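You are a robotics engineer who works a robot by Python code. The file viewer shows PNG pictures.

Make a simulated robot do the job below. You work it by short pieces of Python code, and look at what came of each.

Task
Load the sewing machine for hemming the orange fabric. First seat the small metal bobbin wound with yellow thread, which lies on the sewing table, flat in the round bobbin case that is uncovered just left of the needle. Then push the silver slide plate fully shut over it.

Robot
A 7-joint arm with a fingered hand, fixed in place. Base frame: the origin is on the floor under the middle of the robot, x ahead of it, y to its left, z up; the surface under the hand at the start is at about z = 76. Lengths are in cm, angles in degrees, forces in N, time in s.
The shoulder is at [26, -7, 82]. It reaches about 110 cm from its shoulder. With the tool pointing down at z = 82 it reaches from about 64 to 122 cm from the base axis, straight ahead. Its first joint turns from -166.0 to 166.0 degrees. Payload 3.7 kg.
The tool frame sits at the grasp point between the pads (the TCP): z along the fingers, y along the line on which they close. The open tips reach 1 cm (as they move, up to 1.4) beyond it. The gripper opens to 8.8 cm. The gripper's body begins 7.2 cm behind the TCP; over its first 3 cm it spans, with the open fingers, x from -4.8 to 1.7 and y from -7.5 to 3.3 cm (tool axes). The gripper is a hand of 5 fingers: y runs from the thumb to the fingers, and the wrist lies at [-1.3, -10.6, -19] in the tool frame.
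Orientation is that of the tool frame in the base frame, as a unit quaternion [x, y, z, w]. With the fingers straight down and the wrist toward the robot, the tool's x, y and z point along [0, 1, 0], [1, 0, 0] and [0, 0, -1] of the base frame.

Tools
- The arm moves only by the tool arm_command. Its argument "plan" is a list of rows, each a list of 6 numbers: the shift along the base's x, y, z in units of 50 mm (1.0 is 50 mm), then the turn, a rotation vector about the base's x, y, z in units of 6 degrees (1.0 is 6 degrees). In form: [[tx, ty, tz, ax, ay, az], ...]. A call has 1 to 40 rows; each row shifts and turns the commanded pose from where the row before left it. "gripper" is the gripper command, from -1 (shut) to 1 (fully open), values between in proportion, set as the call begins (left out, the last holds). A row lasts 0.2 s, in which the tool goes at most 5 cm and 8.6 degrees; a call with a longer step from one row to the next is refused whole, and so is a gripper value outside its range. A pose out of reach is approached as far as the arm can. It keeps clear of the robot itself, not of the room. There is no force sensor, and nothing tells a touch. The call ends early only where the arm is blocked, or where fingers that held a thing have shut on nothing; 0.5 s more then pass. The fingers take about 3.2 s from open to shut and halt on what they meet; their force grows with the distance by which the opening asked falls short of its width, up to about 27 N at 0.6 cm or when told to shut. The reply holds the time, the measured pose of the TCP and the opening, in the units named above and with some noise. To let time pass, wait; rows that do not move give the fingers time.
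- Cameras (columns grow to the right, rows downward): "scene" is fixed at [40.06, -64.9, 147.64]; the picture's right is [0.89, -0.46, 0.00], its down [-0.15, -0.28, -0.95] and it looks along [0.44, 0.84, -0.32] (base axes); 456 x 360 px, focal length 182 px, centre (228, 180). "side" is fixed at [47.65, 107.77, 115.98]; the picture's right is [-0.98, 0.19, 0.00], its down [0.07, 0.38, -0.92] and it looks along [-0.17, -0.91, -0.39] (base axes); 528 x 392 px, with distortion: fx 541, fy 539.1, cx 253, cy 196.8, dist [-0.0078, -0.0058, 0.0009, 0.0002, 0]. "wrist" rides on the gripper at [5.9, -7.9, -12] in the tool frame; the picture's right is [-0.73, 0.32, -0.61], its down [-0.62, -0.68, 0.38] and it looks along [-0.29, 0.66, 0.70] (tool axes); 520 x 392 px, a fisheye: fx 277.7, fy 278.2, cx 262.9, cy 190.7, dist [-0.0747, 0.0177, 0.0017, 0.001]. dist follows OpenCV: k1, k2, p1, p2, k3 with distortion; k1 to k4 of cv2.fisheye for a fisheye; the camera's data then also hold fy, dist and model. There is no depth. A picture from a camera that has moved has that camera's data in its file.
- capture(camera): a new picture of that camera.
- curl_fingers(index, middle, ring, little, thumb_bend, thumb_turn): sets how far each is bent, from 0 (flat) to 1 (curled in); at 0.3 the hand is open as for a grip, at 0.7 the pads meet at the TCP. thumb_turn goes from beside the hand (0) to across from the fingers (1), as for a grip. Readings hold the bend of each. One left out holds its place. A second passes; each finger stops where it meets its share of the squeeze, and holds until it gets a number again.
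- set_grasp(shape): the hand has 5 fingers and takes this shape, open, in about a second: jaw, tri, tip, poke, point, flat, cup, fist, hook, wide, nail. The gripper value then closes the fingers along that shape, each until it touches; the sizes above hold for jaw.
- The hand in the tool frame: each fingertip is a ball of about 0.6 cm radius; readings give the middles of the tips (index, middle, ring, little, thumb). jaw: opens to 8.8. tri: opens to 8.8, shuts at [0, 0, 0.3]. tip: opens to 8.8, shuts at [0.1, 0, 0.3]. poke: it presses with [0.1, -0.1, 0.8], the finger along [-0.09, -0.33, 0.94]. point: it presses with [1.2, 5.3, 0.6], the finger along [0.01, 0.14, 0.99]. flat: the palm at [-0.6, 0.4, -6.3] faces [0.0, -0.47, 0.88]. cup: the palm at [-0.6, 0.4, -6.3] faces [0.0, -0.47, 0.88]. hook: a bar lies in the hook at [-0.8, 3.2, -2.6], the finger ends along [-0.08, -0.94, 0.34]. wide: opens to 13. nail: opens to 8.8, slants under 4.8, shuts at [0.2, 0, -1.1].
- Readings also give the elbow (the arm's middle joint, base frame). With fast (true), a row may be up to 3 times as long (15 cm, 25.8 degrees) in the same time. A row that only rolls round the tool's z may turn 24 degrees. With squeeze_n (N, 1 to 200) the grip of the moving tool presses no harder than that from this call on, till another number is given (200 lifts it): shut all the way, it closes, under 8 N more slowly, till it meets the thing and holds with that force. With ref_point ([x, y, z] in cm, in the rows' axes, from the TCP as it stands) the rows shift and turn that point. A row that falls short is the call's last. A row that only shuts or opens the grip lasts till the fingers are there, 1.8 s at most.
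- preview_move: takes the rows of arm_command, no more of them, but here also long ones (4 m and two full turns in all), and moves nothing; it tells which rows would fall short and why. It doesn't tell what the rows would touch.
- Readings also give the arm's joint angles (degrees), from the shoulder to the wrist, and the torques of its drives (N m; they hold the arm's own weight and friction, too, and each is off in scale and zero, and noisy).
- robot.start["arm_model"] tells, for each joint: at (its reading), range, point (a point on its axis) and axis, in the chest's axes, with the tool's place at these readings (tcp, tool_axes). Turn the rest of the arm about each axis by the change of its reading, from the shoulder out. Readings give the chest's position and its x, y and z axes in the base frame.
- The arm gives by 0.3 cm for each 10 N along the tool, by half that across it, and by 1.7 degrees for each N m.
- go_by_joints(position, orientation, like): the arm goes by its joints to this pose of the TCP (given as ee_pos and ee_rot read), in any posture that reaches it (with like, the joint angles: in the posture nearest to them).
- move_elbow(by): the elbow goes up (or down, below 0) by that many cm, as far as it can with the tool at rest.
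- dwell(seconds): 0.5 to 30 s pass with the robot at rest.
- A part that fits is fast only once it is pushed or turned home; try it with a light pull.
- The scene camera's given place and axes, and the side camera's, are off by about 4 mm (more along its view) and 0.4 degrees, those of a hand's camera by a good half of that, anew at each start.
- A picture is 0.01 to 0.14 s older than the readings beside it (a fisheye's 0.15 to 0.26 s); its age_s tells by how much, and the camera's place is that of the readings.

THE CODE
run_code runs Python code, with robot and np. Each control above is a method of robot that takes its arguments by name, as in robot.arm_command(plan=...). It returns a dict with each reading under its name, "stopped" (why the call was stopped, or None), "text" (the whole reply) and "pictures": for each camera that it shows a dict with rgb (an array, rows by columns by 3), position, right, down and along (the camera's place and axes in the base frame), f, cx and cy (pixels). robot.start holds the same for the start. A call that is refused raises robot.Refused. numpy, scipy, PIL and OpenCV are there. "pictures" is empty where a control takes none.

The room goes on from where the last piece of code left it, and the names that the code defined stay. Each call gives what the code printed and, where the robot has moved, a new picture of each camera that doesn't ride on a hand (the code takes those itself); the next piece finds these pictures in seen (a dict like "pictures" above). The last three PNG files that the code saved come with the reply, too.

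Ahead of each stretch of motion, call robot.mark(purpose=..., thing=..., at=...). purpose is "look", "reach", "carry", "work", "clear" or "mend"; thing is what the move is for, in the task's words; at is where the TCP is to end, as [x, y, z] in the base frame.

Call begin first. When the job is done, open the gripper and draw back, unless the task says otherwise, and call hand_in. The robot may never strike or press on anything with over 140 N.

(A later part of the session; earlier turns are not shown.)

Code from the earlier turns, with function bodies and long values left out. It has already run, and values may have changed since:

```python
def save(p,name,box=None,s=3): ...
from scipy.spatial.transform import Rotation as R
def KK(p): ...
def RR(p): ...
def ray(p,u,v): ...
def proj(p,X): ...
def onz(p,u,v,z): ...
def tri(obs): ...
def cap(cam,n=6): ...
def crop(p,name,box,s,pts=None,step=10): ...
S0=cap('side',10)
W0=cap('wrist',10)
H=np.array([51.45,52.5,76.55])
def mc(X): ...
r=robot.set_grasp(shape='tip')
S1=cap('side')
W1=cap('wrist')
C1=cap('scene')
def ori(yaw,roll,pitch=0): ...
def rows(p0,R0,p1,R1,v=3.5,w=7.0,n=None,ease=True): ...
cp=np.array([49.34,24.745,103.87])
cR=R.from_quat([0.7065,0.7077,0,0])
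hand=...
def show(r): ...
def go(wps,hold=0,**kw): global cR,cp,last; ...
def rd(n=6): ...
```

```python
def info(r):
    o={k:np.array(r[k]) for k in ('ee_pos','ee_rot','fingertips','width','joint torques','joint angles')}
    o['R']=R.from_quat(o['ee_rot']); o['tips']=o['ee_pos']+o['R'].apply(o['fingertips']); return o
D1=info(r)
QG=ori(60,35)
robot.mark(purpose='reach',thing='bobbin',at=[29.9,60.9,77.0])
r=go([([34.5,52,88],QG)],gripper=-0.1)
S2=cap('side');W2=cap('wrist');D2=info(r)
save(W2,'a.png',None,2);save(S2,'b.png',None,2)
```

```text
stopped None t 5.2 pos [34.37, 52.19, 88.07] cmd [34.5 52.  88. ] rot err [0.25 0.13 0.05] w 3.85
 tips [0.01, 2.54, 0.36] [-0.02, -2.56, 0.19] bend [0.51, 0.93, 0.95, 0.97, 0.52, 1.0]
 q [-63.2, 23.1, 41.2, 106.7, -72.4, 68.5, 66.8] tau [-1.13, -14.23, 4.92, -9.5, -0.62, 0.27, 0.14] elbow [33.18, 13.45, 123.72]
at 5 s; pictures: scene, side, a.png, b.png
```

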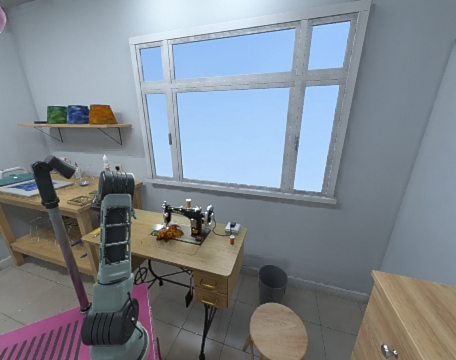

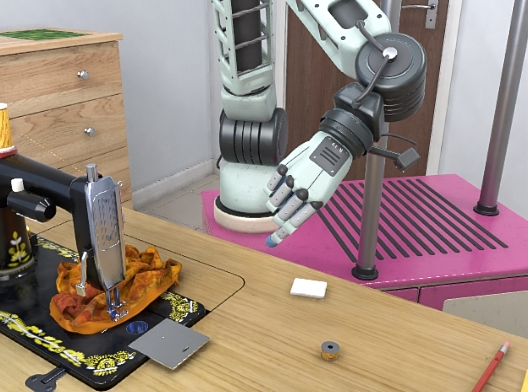

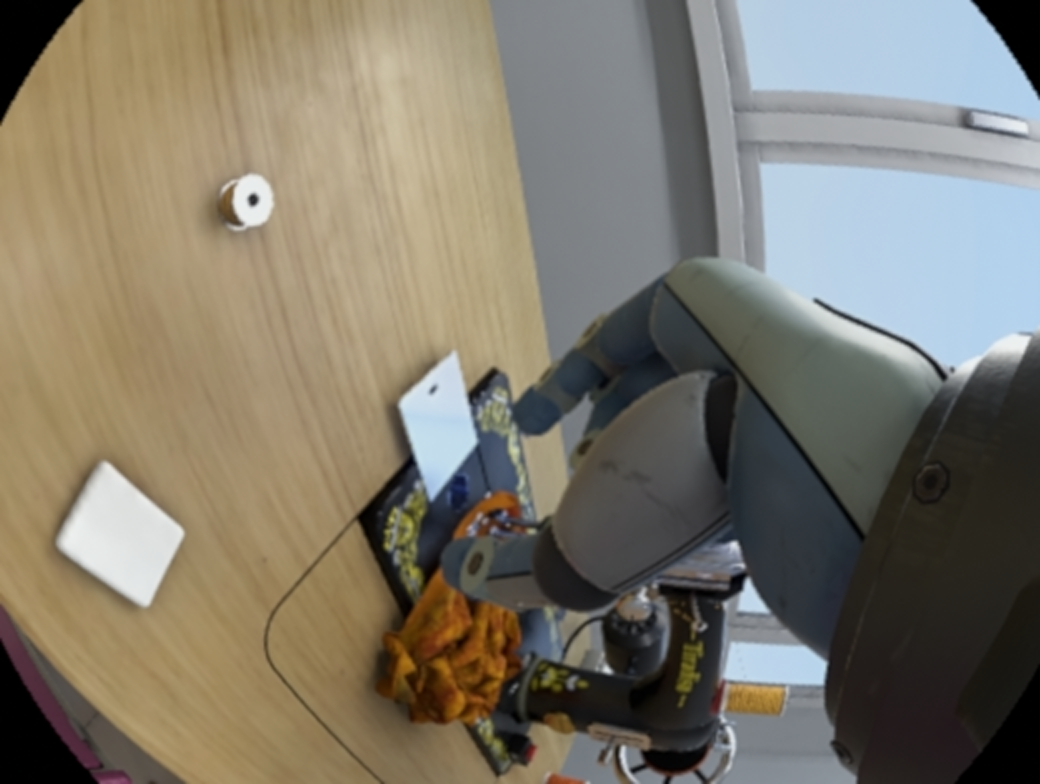

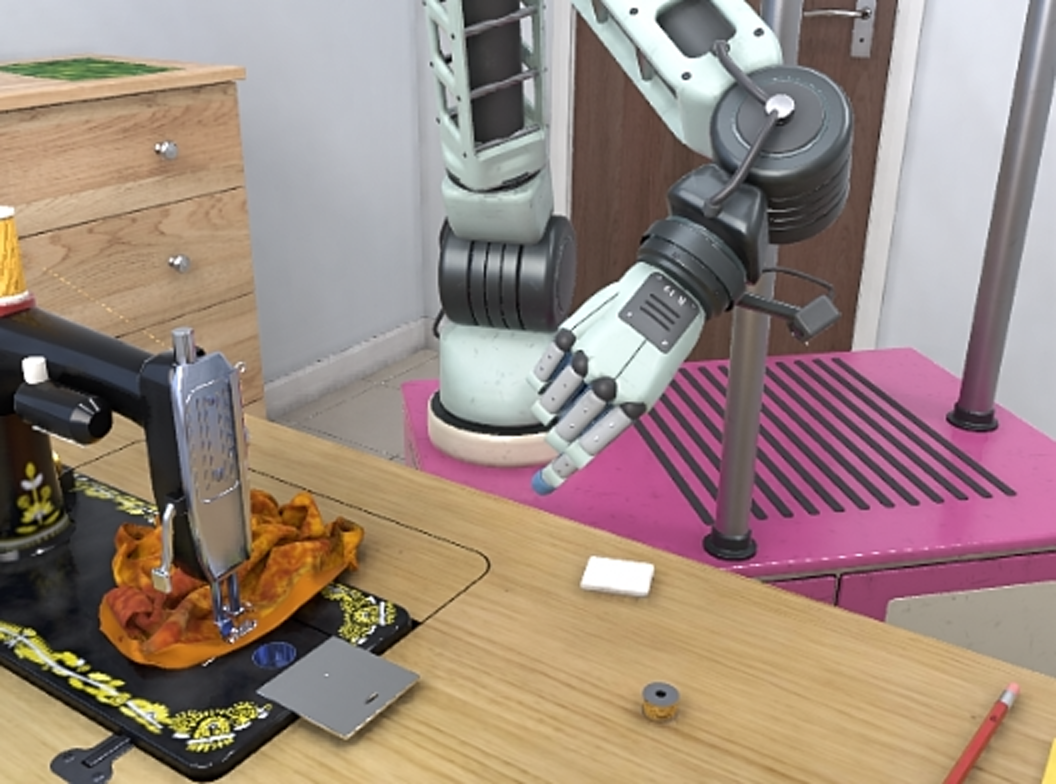

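```python
crop(W2,'a.png',(100,78,148,122),20,step=5)
crop(W2,'b.png',(185,165,295,310),8,pts=proj(W2,D2['tips'][[0,4]]))
crop(S2,'c.png',(250,200,340,305),10,pts=proj(S2,D2['tips'][[0,4]]))
print(tri([(S0,329.9,346.5),(W2,126,99.5)]))
print(proj(S1,D1['tips'][[0,4]]),proj(S2,D2['tips'][[0,4]]),proj(W2,D2['tips'][[0,4]]),proj(W1,D1['tips'][[0,4]]))
```

```text
(array([30.19, 60.97, 77.15]), [np.float64(0.21279334831106947), np.float64(0.21279334831107077)])
[[102.29  62.27]
 [170.4   59.21]] [[267.25 238.73]
 [280.63 219.62]] [[265.15 210.92]
 [236.24 281.38]] [[276.4  185.59]
 [217.99 322.88]]
at 5 s; pictures: a.png, b.png, c.png
```

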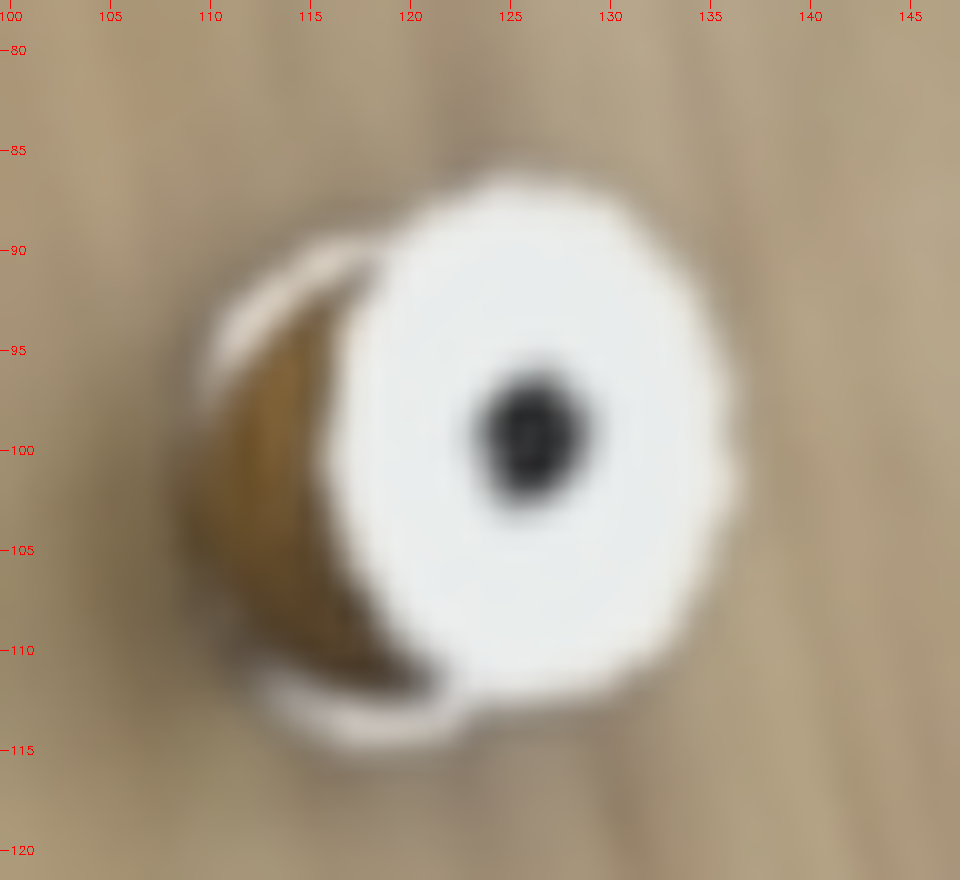

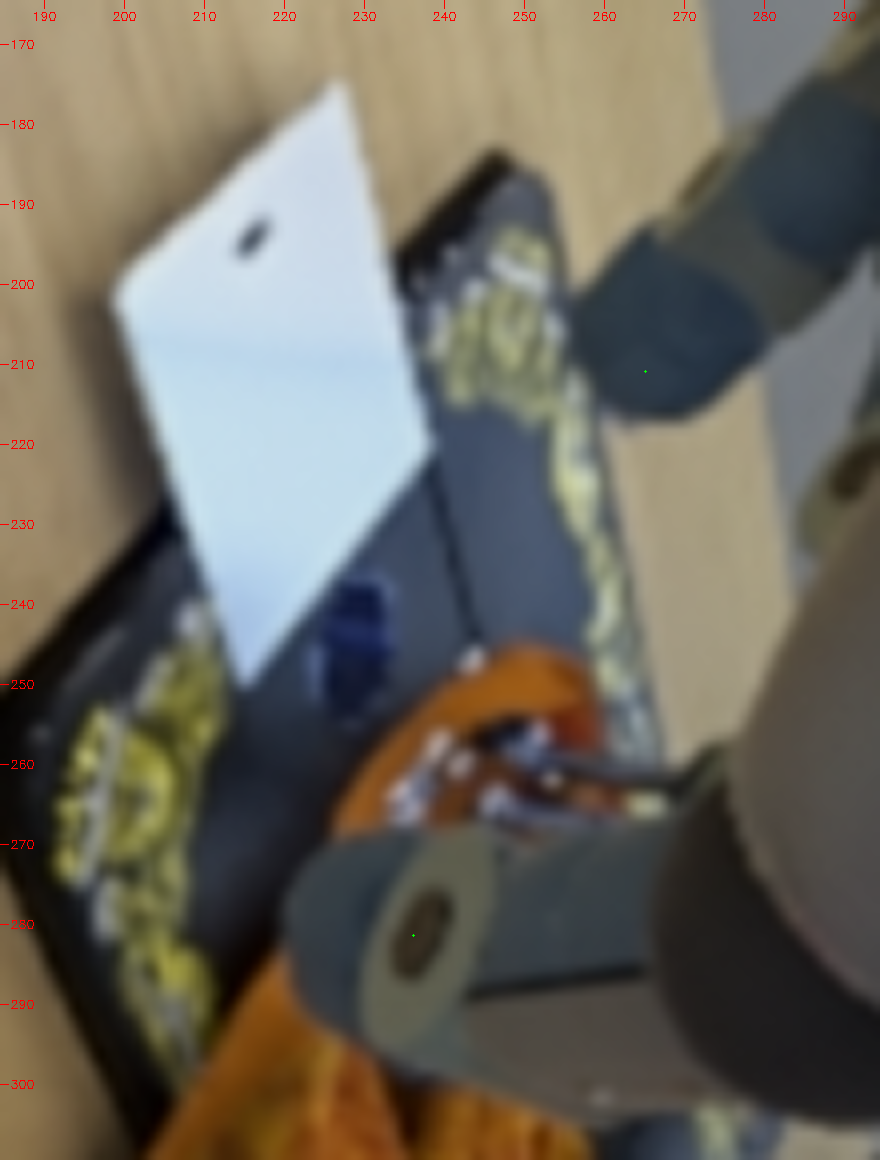

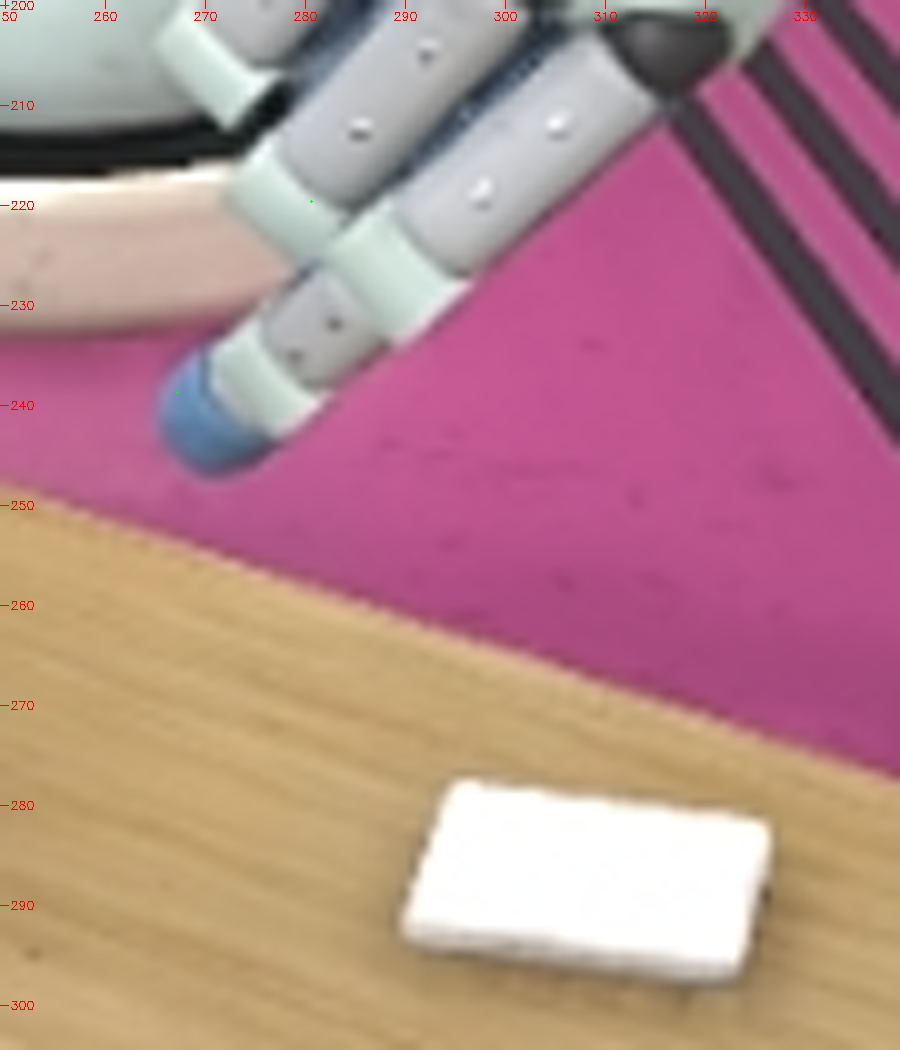

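```python
r=go([([29.9,60.9,80.3],QG)])
S3=cap('side');W3=cap('wrist');D3=info(r)
crop(W3,'a.png',(165,190,295,310),9,pts=proj(W3,D3['tips'][[0,4]]))
save(W3,'b.png',None,2)
crop(S3,'c.png',(300,280,390,370),11,pts=proj(S3,D3['tips'][[0,4]]))
print(proj(S3,D3['tips'][[0,4]]),proj(W3,D3['tips'][[0,4]]))
```

```text
stopped None t 6.7 pos [30.09, 60.92, 80.33] cmd [29.9 60.9 80.3] rot err [-0.    0.04 -0.03] w 3.85
 tips [0.01, 2.54, 0.36] [-0.02, -2.56, 0.19] bend [0.51, 0.93, 0.95, 0.97, 0.52, 1.0]
 q [-73.2, 38.2, 37.3, 94.5, -78.3, 73.4, 71.1] tau [-0.48, -19.88, 7.24, -8.12, -0.58, 0.12, 0.17] elbow [32.51, 24.18, 116.7]
[[323.43 337.41]
 [333.81 309.94]] [[261.12 211.58]
 [231.58 281.48]]
at 7 s; pictures: scene, side, a.png, b.png, c.png
```

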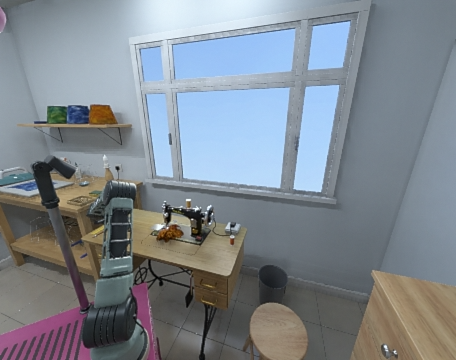

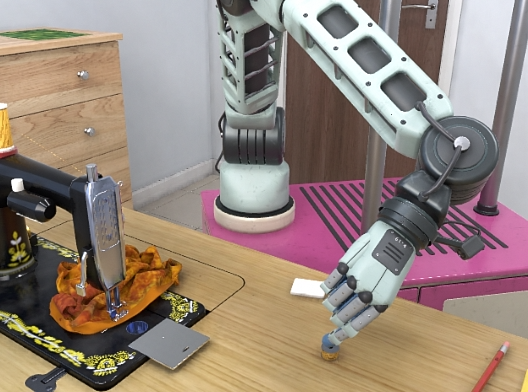

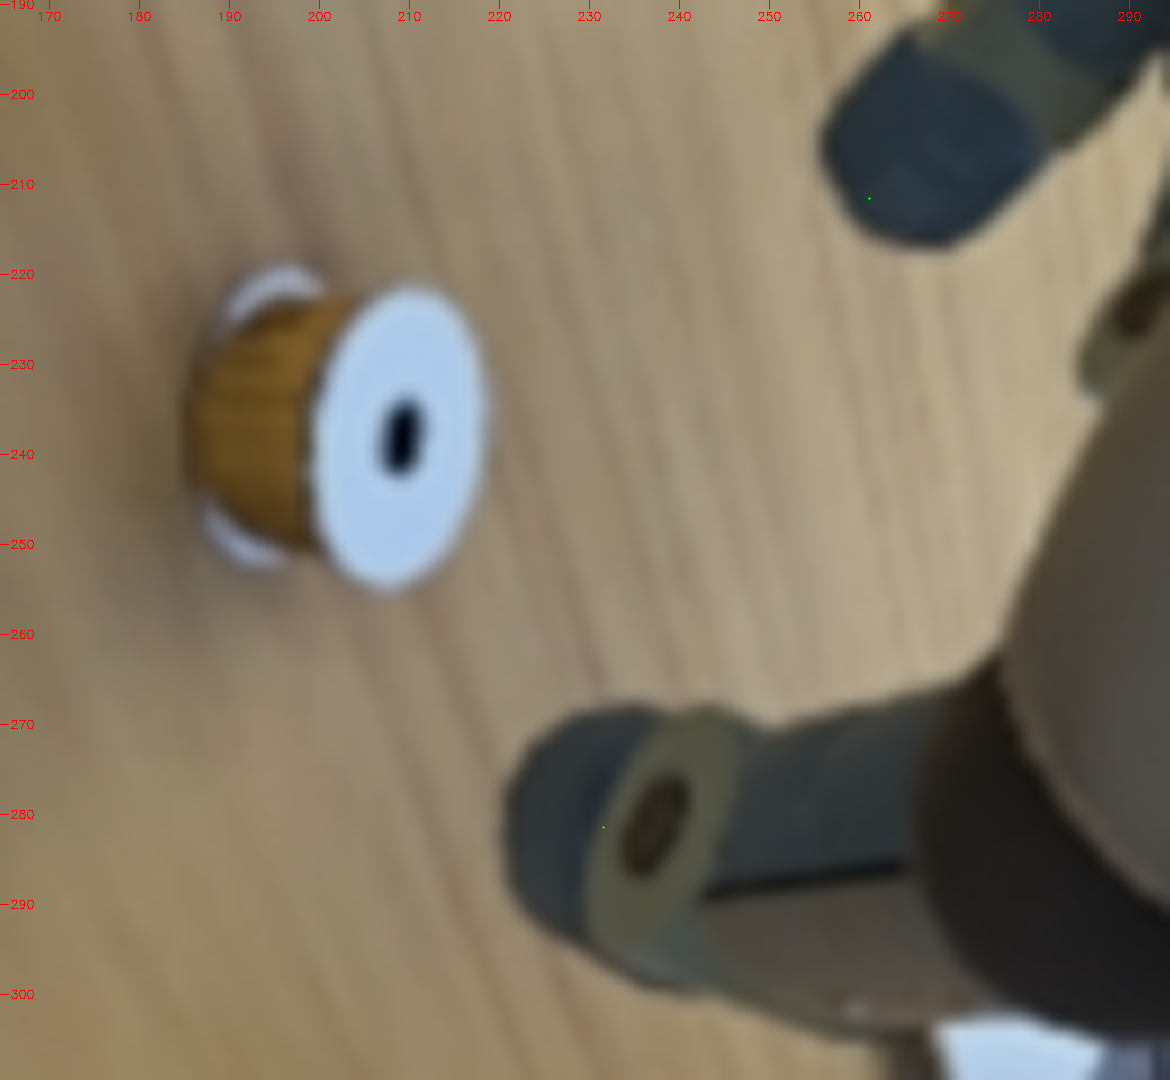

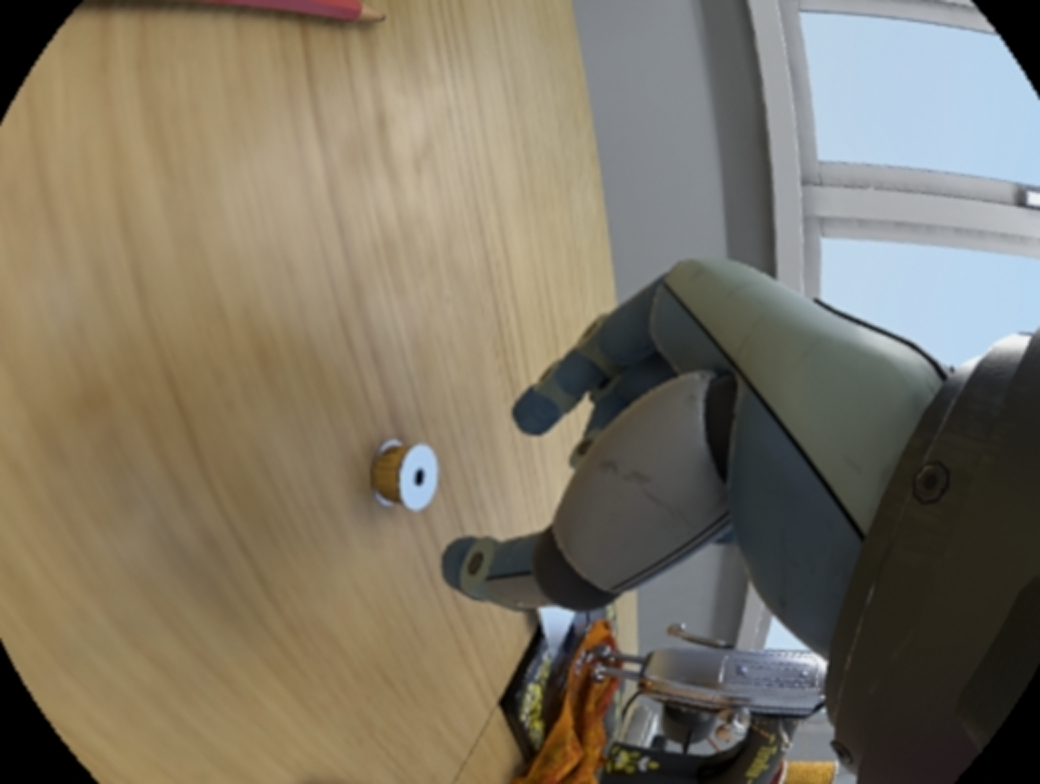

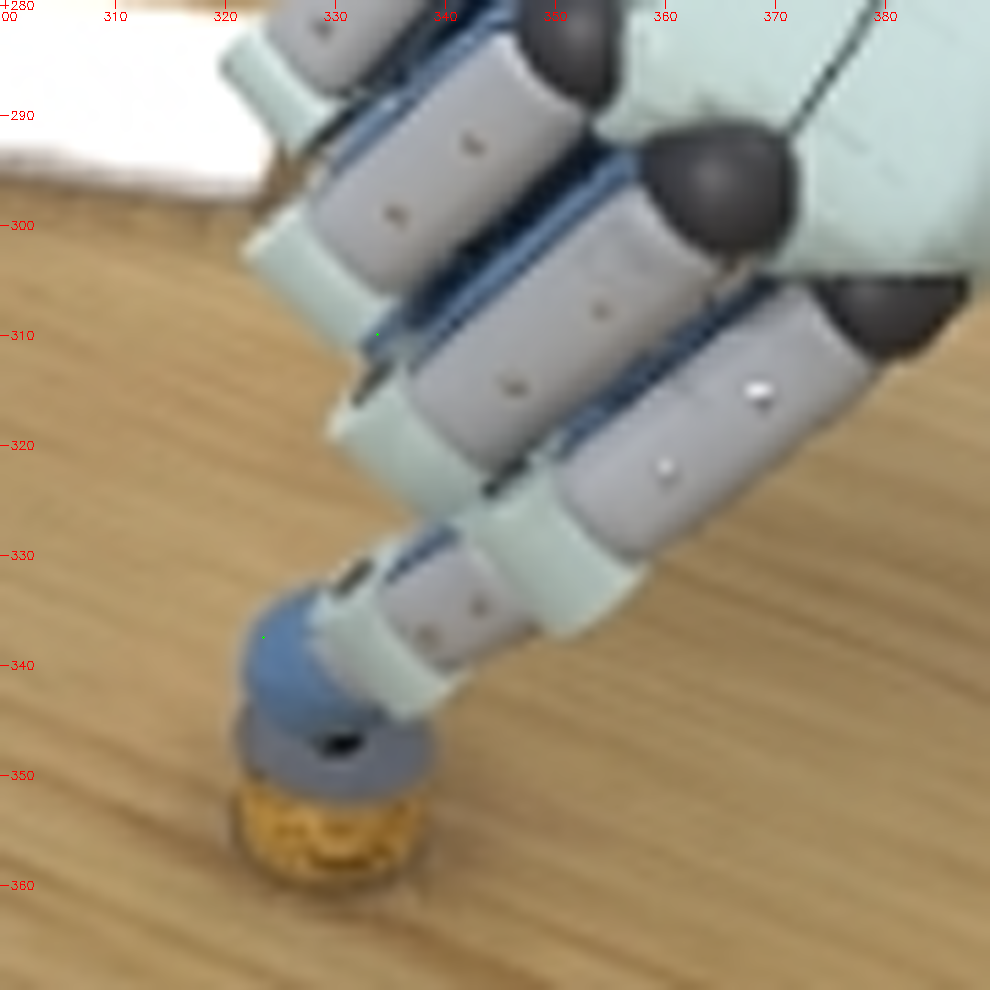

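```python
ps=[robot.capture(camera='wrist')['pictures']['wrist'] for i in range(6)]
print(np.array([p['position'] for p in ps])); print(np.array([p['along'] for p in ps])*100)
for Wp,D,c,Q in ((W1,D1,[49.34,24.745,103.87],R.from_quat([0.7065,0.7077,0,0])),(W2,D2,[34.5,52,88],QG),(W3,D3,[29.9,60.9,80.3],QG),(W0,info(robot.start),[49.34,24.745,103.87],R.from_quat([0.7065,0.7077,0,0]))):
    print(D['R'].inv().apply(Wp['position']-D['ee_pos']),Q.inv().apply(Wp['position']-c),np.degrees((D['R'].inv()*R.from_matrix(RR(Wp))).as_rotvec()),np.degrees((Q.inv()*R.from_matrix(RR(Wp))).as_rotvec()))
crop(W2,'a.png',(20,220,105,310),11)
crop(W1,'b.png',(195,160,305,345),6,pts=proj(W1,D1['tips'][[0,4]]))
crop(W3,'c.png',(240,295,330,370),12)
```

```text
[[16.06 59.96 87.07]
 [16.06 59.96 87.07]
 [16.06 59.96 87.07]
 [16.06 59.96 87.07]
 [16.06 59.96 87.07]
 [16.06 59.96 87.07]]
[[ 87.88  25.05 -40.61]
 [ 87.88  25.05 -40.61]
 [ 87.88  25.05 -40.61]
 [ 87.88  25.05 -40.61]
 [ 87.88  25.05 -40.61]
 [ 87.88  25.05 -40.61]]
[  5.9   -7.8  -12.01] [  5.88  -7.8  -11.99] [-39.32  45.47 136.17] [-39.33  45.46 136.18]
[  5.88  -7.89 -11.97] [  5.97  -7.82 -12.15] [-39.4   45.51 136.19] [-39.22  45.79 136.31]
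[  5.7   -7.86 -12.21] [  5.55  -7.73 -12.15] [-39.18  45.68 136.17] [-39.13  45.64 136.21]
[  5.91  -7.79 -12.  ] [  5.93  -7.8  -12.02] [-39.35  45.5  136.23] [-39.32  45.51 136.17]
at 7 s; pictures: a.png, b.png, c.png
```

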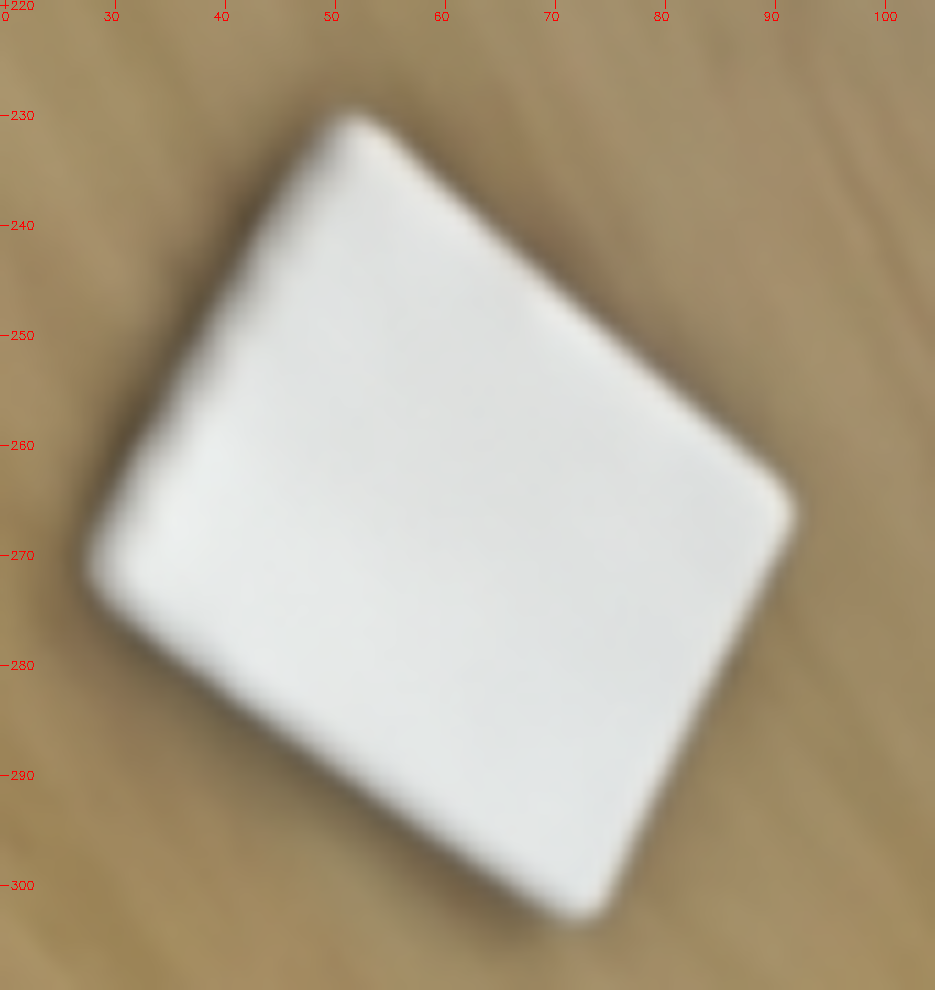

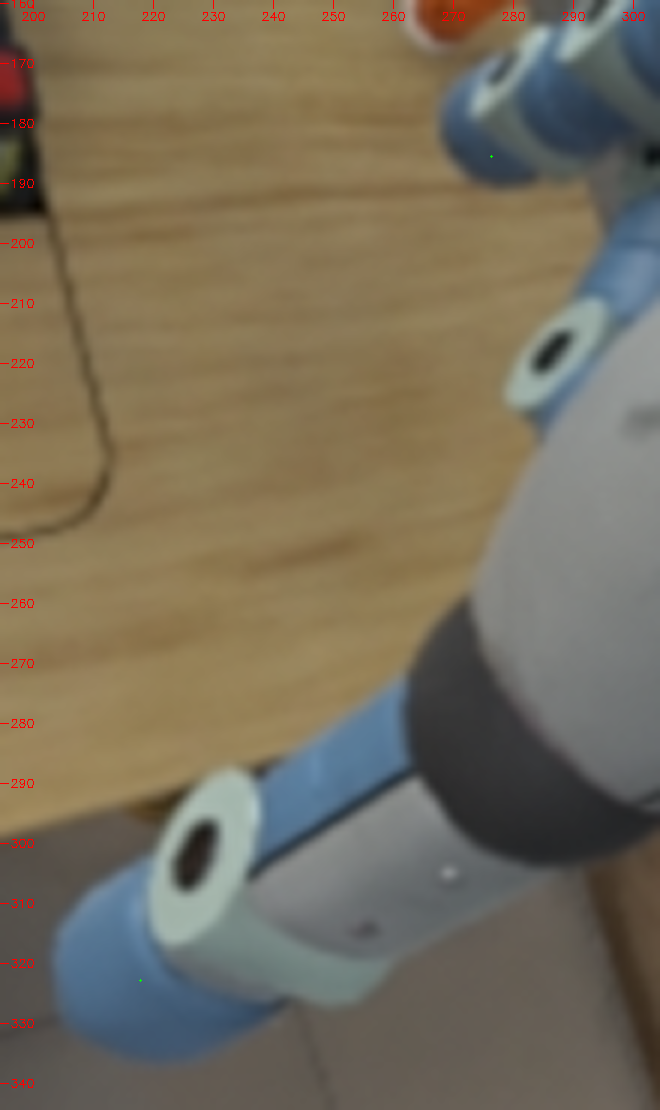

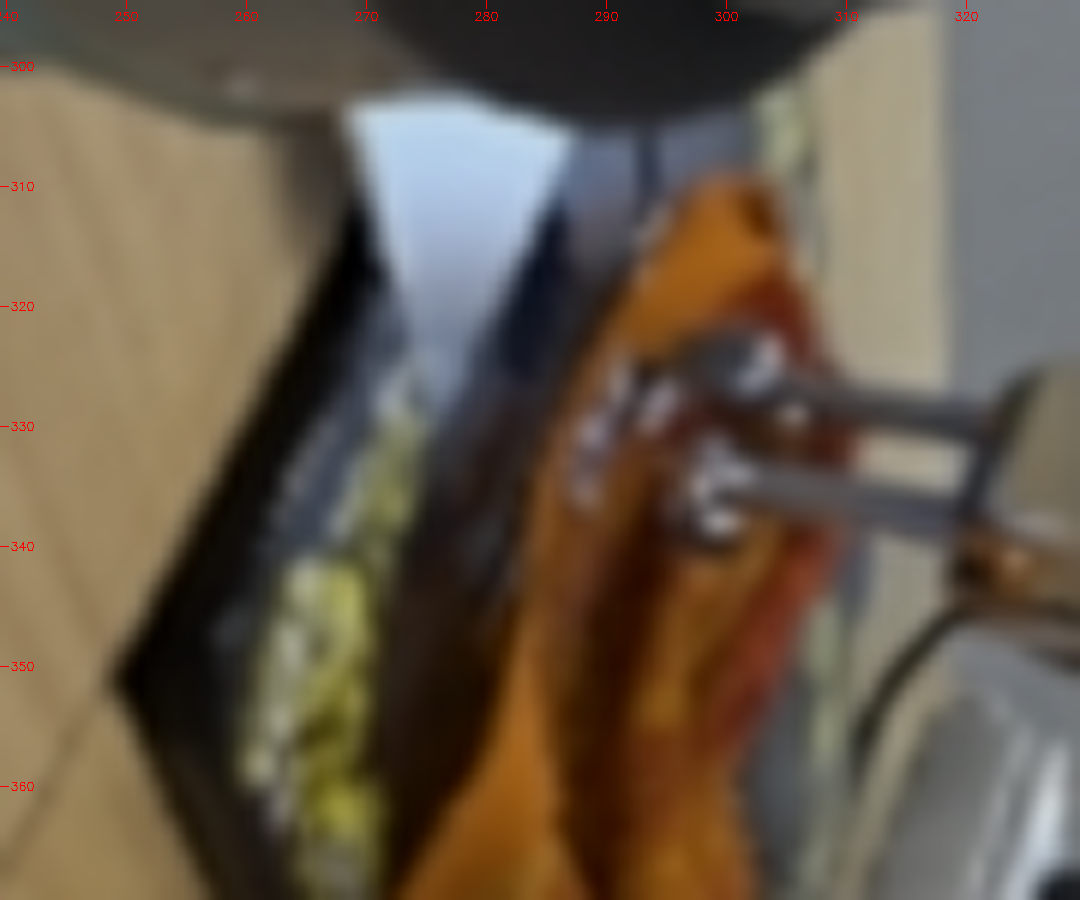

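```python
from scipy.optimize import least_squares
CT=np.array([5.9,-7.82,-12.0]); CR=R.from_rotvec(np.radians([-39.34,45.49,136.19]))
def toolpose(Wp):
    Q=R.from_matrix(RR(Wp))*CR.inv(); return Wp['position']-Q.apply(CT),Q
W3b=cap('wrist');S3b=cap('side')
print(W3['position'],W3b['position'],toolpose(W3)[0],toolpose(W2)[0],np.abs(S3['rgb'].astype(float)-S3b['rgb']).max())
print(robot.capture(camera='wrist')['text'])
views={'S':S0,'W0':W0,'W1':W1,'W2':W2,'W3':W3}
obs={
'bob':[('S',329.9,346.5,.3),('W2',126,99.4,.4),('W3',209.2,238.2,.4)],
'hole':[('S',136.5,327,.4),('W0',21.6,154.4,.5),('W2',228.6,246,.7)],
'pFR':[('S',166,317.3,.5),('W0',10.5,173.5,.6),('W2',214.8,251,.7),('W3',276,331.5,1.5)],
'pBR':[('S',127.3,345.3,.5),('W0',14.8,135.7,.6),('W2',238.7,220.5,.7)],
'pBL':[('S',171.8,367.8,.5),('W2',227.6,174,.8)],
'pFL':[('S',209.5,337.8,.5),('W2',199.2,201,.9)],
'slot':[('S',185.5,348.5,.6),('W2',216,194.3,.6)],
'pin':[('S',91,164.5,.7),('W0',39.8,42.4,.6)],
'lamp':[('S',17,179,1),('W0',119,54,.6)],
'ch1':[('S',294.7,277.5,1),('W2',73.5,303,1.5)],
'ch2':[('S',290,292.5,1),('W2',91.8,265,1.5)],
'bedc':[('S',210,310.5,1),('W3',248.5,351.5,1)],
}
tipobs=[('S','W1',D1['fingertips'][0],104.9,60.4,.7),('S','W1',D1['fingertips'][4],174.3,57.8,.7),('S','W2',D2['fingertips'][0],270.8,241.3,.7),('S','W3',D3['fingertips'][0],327.4,340.3,.8),
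('W3','W3',D3['fingertips'][0],266.3,207,1.5),('W3','W3',D3['fingertips'][4],233.5,281,1.5),('W1','W1',D1['fingertips'][0],277.5,180.7,1.5),('W1','W1',D1['fingertips'][4],218.5,321,1.5)]
def adj(p,x,kind):
    q=dict(p); M=RR(p); q['position']=p['position']+M@x[:3]; M=M@R.from_rotvec(np.radians(x[3:6])).as_matrix()
    q['right'],q['down'],q['along']=M.T; return q
def BA(verbose=True):
    global xs,xw,P,V
    names=list(obs); wn=[k for k in views if k!='S']
    x0=np.r_[np.zeros(12+6*len(wn)),np.concatenate([tri([(views[o[0]],o[1],o[2]) for o in obs[n]])[0] for n in names])]
    def un(x):
        V={'S':adj(S0,x[:6],0)};T={}
        for i,k in enumerate(wn):
            q=adj(views[k],x[12+6*i:18+6*i],0); T[k]=toolpose(q); V[k]=adj(q,x[6:12],0)
        return V,T,dict(zip(names,x[12+6*len(wn):].reshape(-1,3)))
    def f(x):
        V,T,P=un(x); e=[x[:6]/[.3,.3,.5,.3,.3,.3],x[6:12]/[.17,.17,.25,.2,.2,.2],(x[12:12+6*len(wn)].reshape(-1,6)/[.04,.04,.04,.06,.06,.06]).ravel()]
        for n in names:
            for o in obs[n]: e.append((proj(V[o[0]],P[n])[0]-o[1:3])/o[3])
        for c,w,t,u,v,s in tipobs: e.append((proj(V[c],T[w][0]+T[w][1].apply(t))[0]-[u,v])/s)
        zz=np.array([P[k][2] for k in ('pFR','pBR','pBL','pFL')]); e.append((zz-zz.mean())/.03)
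        return np.concatenate(e)
    s=least_squares(f,x0,loss='soft_l1',f_scale=2); V,T,P=un(s.x); xs,xw=s.x[:6],s.x[6:12]
    cov=np.sqrt(np.diag(np.linalg.inv(s.jac.T@s.jac)))[12+6*len(wn):].reshape(-1,3)
    print('cost',s.cost,'side',xs,'wrist',xw)
    if verbose:
        for n,c in zip(names,cov): print(n,P[n],c,[(o[0],(proj(V[o[0]],P[n])[0]-o[1:3]).round(1).tolist()) for o in obs[n]])
        for c,w,t,u,v,s_ in tipobs: print(c,w,proj(V[c],T[w][0]+T[w][1].apply(t))[0]-[u,v])
BA()
```

```text
[16.06 59.96 87.07] [16.06 59.96 87.07] [30.1  60.91 80.59] [34.37 52.12 88.07] 3.0
taken
cost 11.707817013086363 side [-0.26 -0.28  0.78 -0.08 -0.19 -0.44] wrist [ 0.    0.18  0.06 -0.1  -0.14  0.04]
bob [30.33 60.6  77.37] [0.07 0.06 0.06] [('S', [-0.1, 0.0]), ('W2', [0.0, -0.2]), ('W3', [-0.1, 0.1])]
hole [51.48 52.26 76.63] [0.08 0.09 0.08] [('S', [0.1, 0.1]), ('W0', [0.2, -0.1]), ('W2', [0.2, -0.0])]
pFR [47.97 51.25 76.89] [0.08 0.08 0.07] [('S', [0.1, -0.1]), ('W0', [-0.1, -0.3]), ('W2', [0.0, 0.2]), ('W3', [-0.5, -0.3])]
pBR [52.45 55.86 76.9 ] [0.09 0.09 0.07] [('S', [-0.2, -0.1]), ('W0', [-0.3, 0.1]), ('W2', [-0.1, 0.0])]
pBL [47.69 60.56 76.91] [0.09 0.1  0.07] [('S', [0.1, 0.4]), ('W2', [-0.1, 0.8])]
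pFL [43.22 56.1  76.89] [0.08 0.1  0.07] [('S', [-0.1, -0.2]), ('W2', [-0.0, -0.3])]
slot [46.05 57.61 76.93] [0.09 0.09 0.08] [('S', [0.0, 0.0]), ('W2', [0.0, 0.0])]
pin [54.72 50.84 96.83] [0.08 0.14 0.09] [('S', [-0.4, -0.2]), ('W0', [-0.3, 0.2])]
lamp [63.65 45.53 93.74] [0.11 0.13 0.11] [('S', [-0.1, -0.1]), ('W0', [-0.0, 0.0])]
ch1 [30.24 44.96 76.81] [0.12 0.15 0.19] [('S', [0.2, 0.2]), ('W2', [0.3, 0.2])]
ch2 [31.71 48.02 76.55] [0.12 0.13 0.17] [('S', [-0.2, -0.1]), ('W2', [-0.2, -0.2])]
bedc [42.47 49.65 76.12] [0.14 0.14 0.12] [('S', [-0.0, -0.1]), ('W3', [-0.1, -0.1])]
S W1 [0.36 0.45]
S W1 [-0.3   0.39]
S W2 [ 0.22 -0.43]
S W3 [ 0.13 -0.48]
W3 W3 [-0.72  1.72]
W3 W3 [ 2.88 -1.58]
W1 W1 [-0.41  1.39]
W1 W1 [-0.1  -1.45]
at 7 s; pictures: none, as the robot has not moved
```

```python
def circ(c,rad,n=40,nrm=None):
    t=np.linspace(0,2*np.pi,n,endpoint=False); X=rad*np.c_[np.cos(t),np.sin(t),0*t]
    if nrm is not None: X=nrm.apply(X)
    return np.array(c)+X
def edgepts(p,c,fn,thr,rmax,n=48,r0=5):
    from scipy.ndimage import map_coordinates
    g=fn(p['rgb'].astype(float)); out=[]
    for a in np.linspace(0,2*np.pi,n,endpoint=False):
        rr=np.arange(r0,rmax,.05); v=map_coordinates(g,[c[1]+rr*np.sin(a),c[0]+rr*np.cos(a)],order=1)
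        k=np.where((v[:-1]>=thr)&(v[1:]<thr))[0]
        if len(k): out.append([c[0]+rr[k[0]]*np.cos(a),c[1]+rr[k[0]]*np.sin(a)])
    return np.array(out)
def fitc(p,pts,z):
    X=np.array([onz(p,u,v,z) for u,v in pts])[:,:2]
    s=least_squares(lambda x:np.linalg.norm(X-x[:2],axis=1)-x[2],np.r_[X.mean(0),1],loss='soft_l1',f_scale=.02); return s.x,np.median(abs(s.fun))
e3=edgepts(W3,(209.2,238.2),lambda a:a[...,2],165,22); e2=edgepts(W2,(126,99.4),lambda a:a[...,2],180,17)
for z in (77.2,77.3,77.37): print(z,fitc(V['W3'],e3,z),fitc(V['W2'],e2,z))
B=P['bob']-[0,0,.02]
X=np.r_[circ(B,1.025),circ(B-[0,0,1.15],1.025)]
crop(W3,'a.png',(175,210,230,265),16,pts=proj(V['W3'],X),step=5)
crop(S0,'b.png',(315,335,345,368),24,pts=proj(V['S'],X),step=5)
crop(S0,'c.png',(120,312,155,340),24,pts=proj(V['S'],circ(P['hole'],1.2)),step=5)
```

```text
77.2 (array([30.62, 60.62,  1.04]), np.float64(0.009911742623296749)) (array([30.47, 60.7 ,  1.04]), np.float64(0.00857167835425987))
77.3 (array([30.47, 60.61,  1.03]), np.float64(0.009820304247844192)) (array([30.41, 60.65,  1.03]), np.float64(0.008531778379684996))
77.37 (array([30.37, 60.61,  1.03]), np.float64(0.00975618704446668)) (array([30.37, 60.61,  1.03]), np.float64(0.008503831275473828))
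at 7 s; pictures: a.png, b.png, c.png
```

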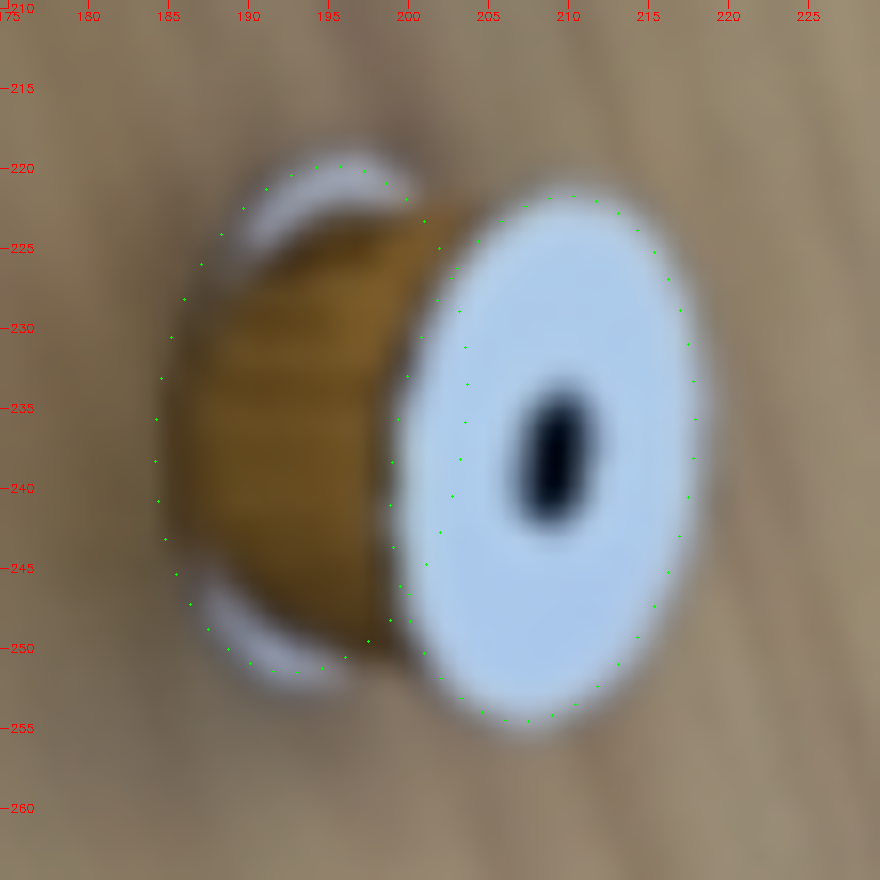

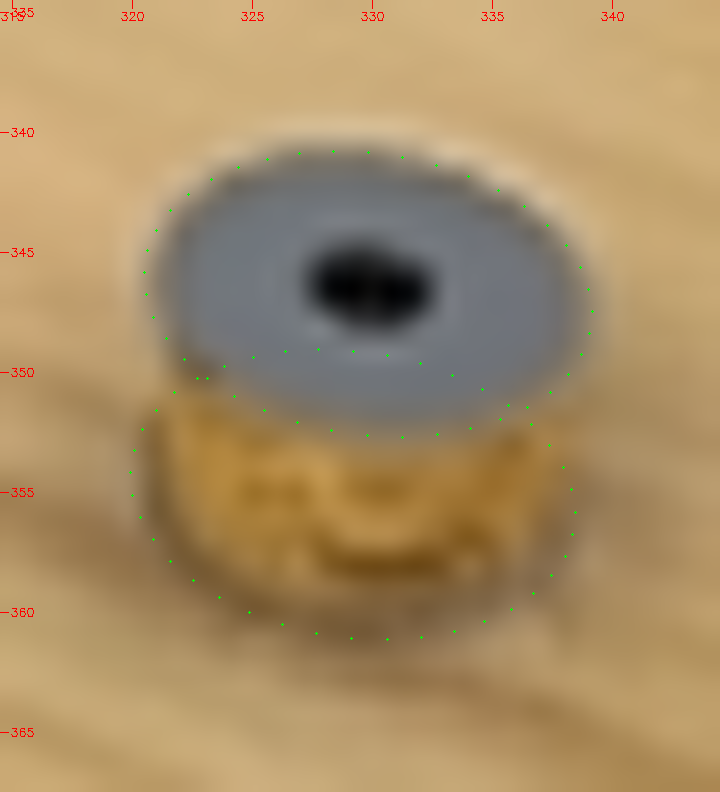

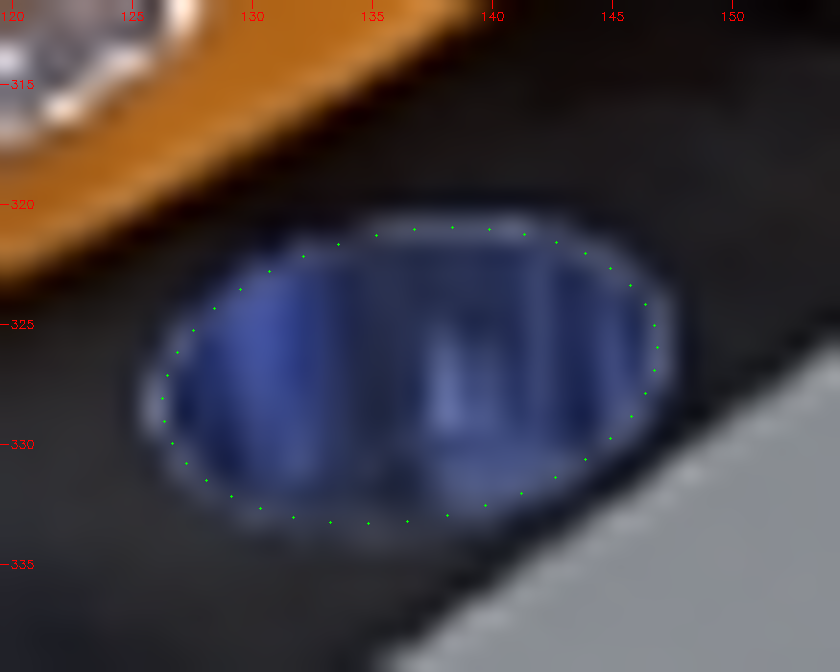

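```python
import time
def look(n=4):
    global Wn,Vn,tp,tR
    p0=None
    for i in range(12):
        p=robot.capture(camera='wrist')['pictures']['wrist']
        if p0 is not None and np.allclose(p['position'],p0,atol=1e-3): break
        p0=p['position']; time.sleep(.15)
    Wn=cap('wrist',n); Vn=adj(Wn,xw,0); tp,tR=toolpose(Wn)
    print('settled',i,tp,'err',tp-cp,np.degrees((tR*cR.inv()).as_rotvec())); return Wn
r=go([([30.08,60.68,77.3],QG,dict(v=1.0))],gripper=-0.27)
W4=look();D4=info(r)
tips=tp+tR.apply(D4['fingertips'][[0,4]]); print(tips,tips.mean(0))
X=np.r_[circ(B,1.025),circ(B-[0,0,1.15],1.025),tips]
crop(W4,'a.png',(195,190,295,300),10,pts=proj(Vn,X))
S4=cap('side');crop(S4,'c.png',(300,310,380,380),12,pts=proj(V['S'],X))
```

```text
stopped None t 8.8 pos [30.24, 60.69, 77.28] cmd [30.08 60.68 77.3 ] rot err [-0.    0.04 -0.03] w 3.2
 tips [0.07, 2.18, 0.29] [-0.01, -2.26, 0.24] bend [0.55, 0.93, 0.95, 0.96, 0.55, 1.0]
 q [-73.8, 40.0, 36.1, 96.1, -80.1, 72.1, 74.3] tau [-0.51, -20.39, 7.32, -7.74, -0.5, 0.28, 0.15] elbow [32.78, 25.02, 115.62]
settled 1 [30.13 60.68 77.34] err [0.05 0.   0.04] [0.05 0.13 0.14]
[[31.31 62.52 77.06]
 [29.13 58.65 77.15]] [30.22 60.59 77.11]
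at 9 s; pictures: scene, side, a.png, c.png
```

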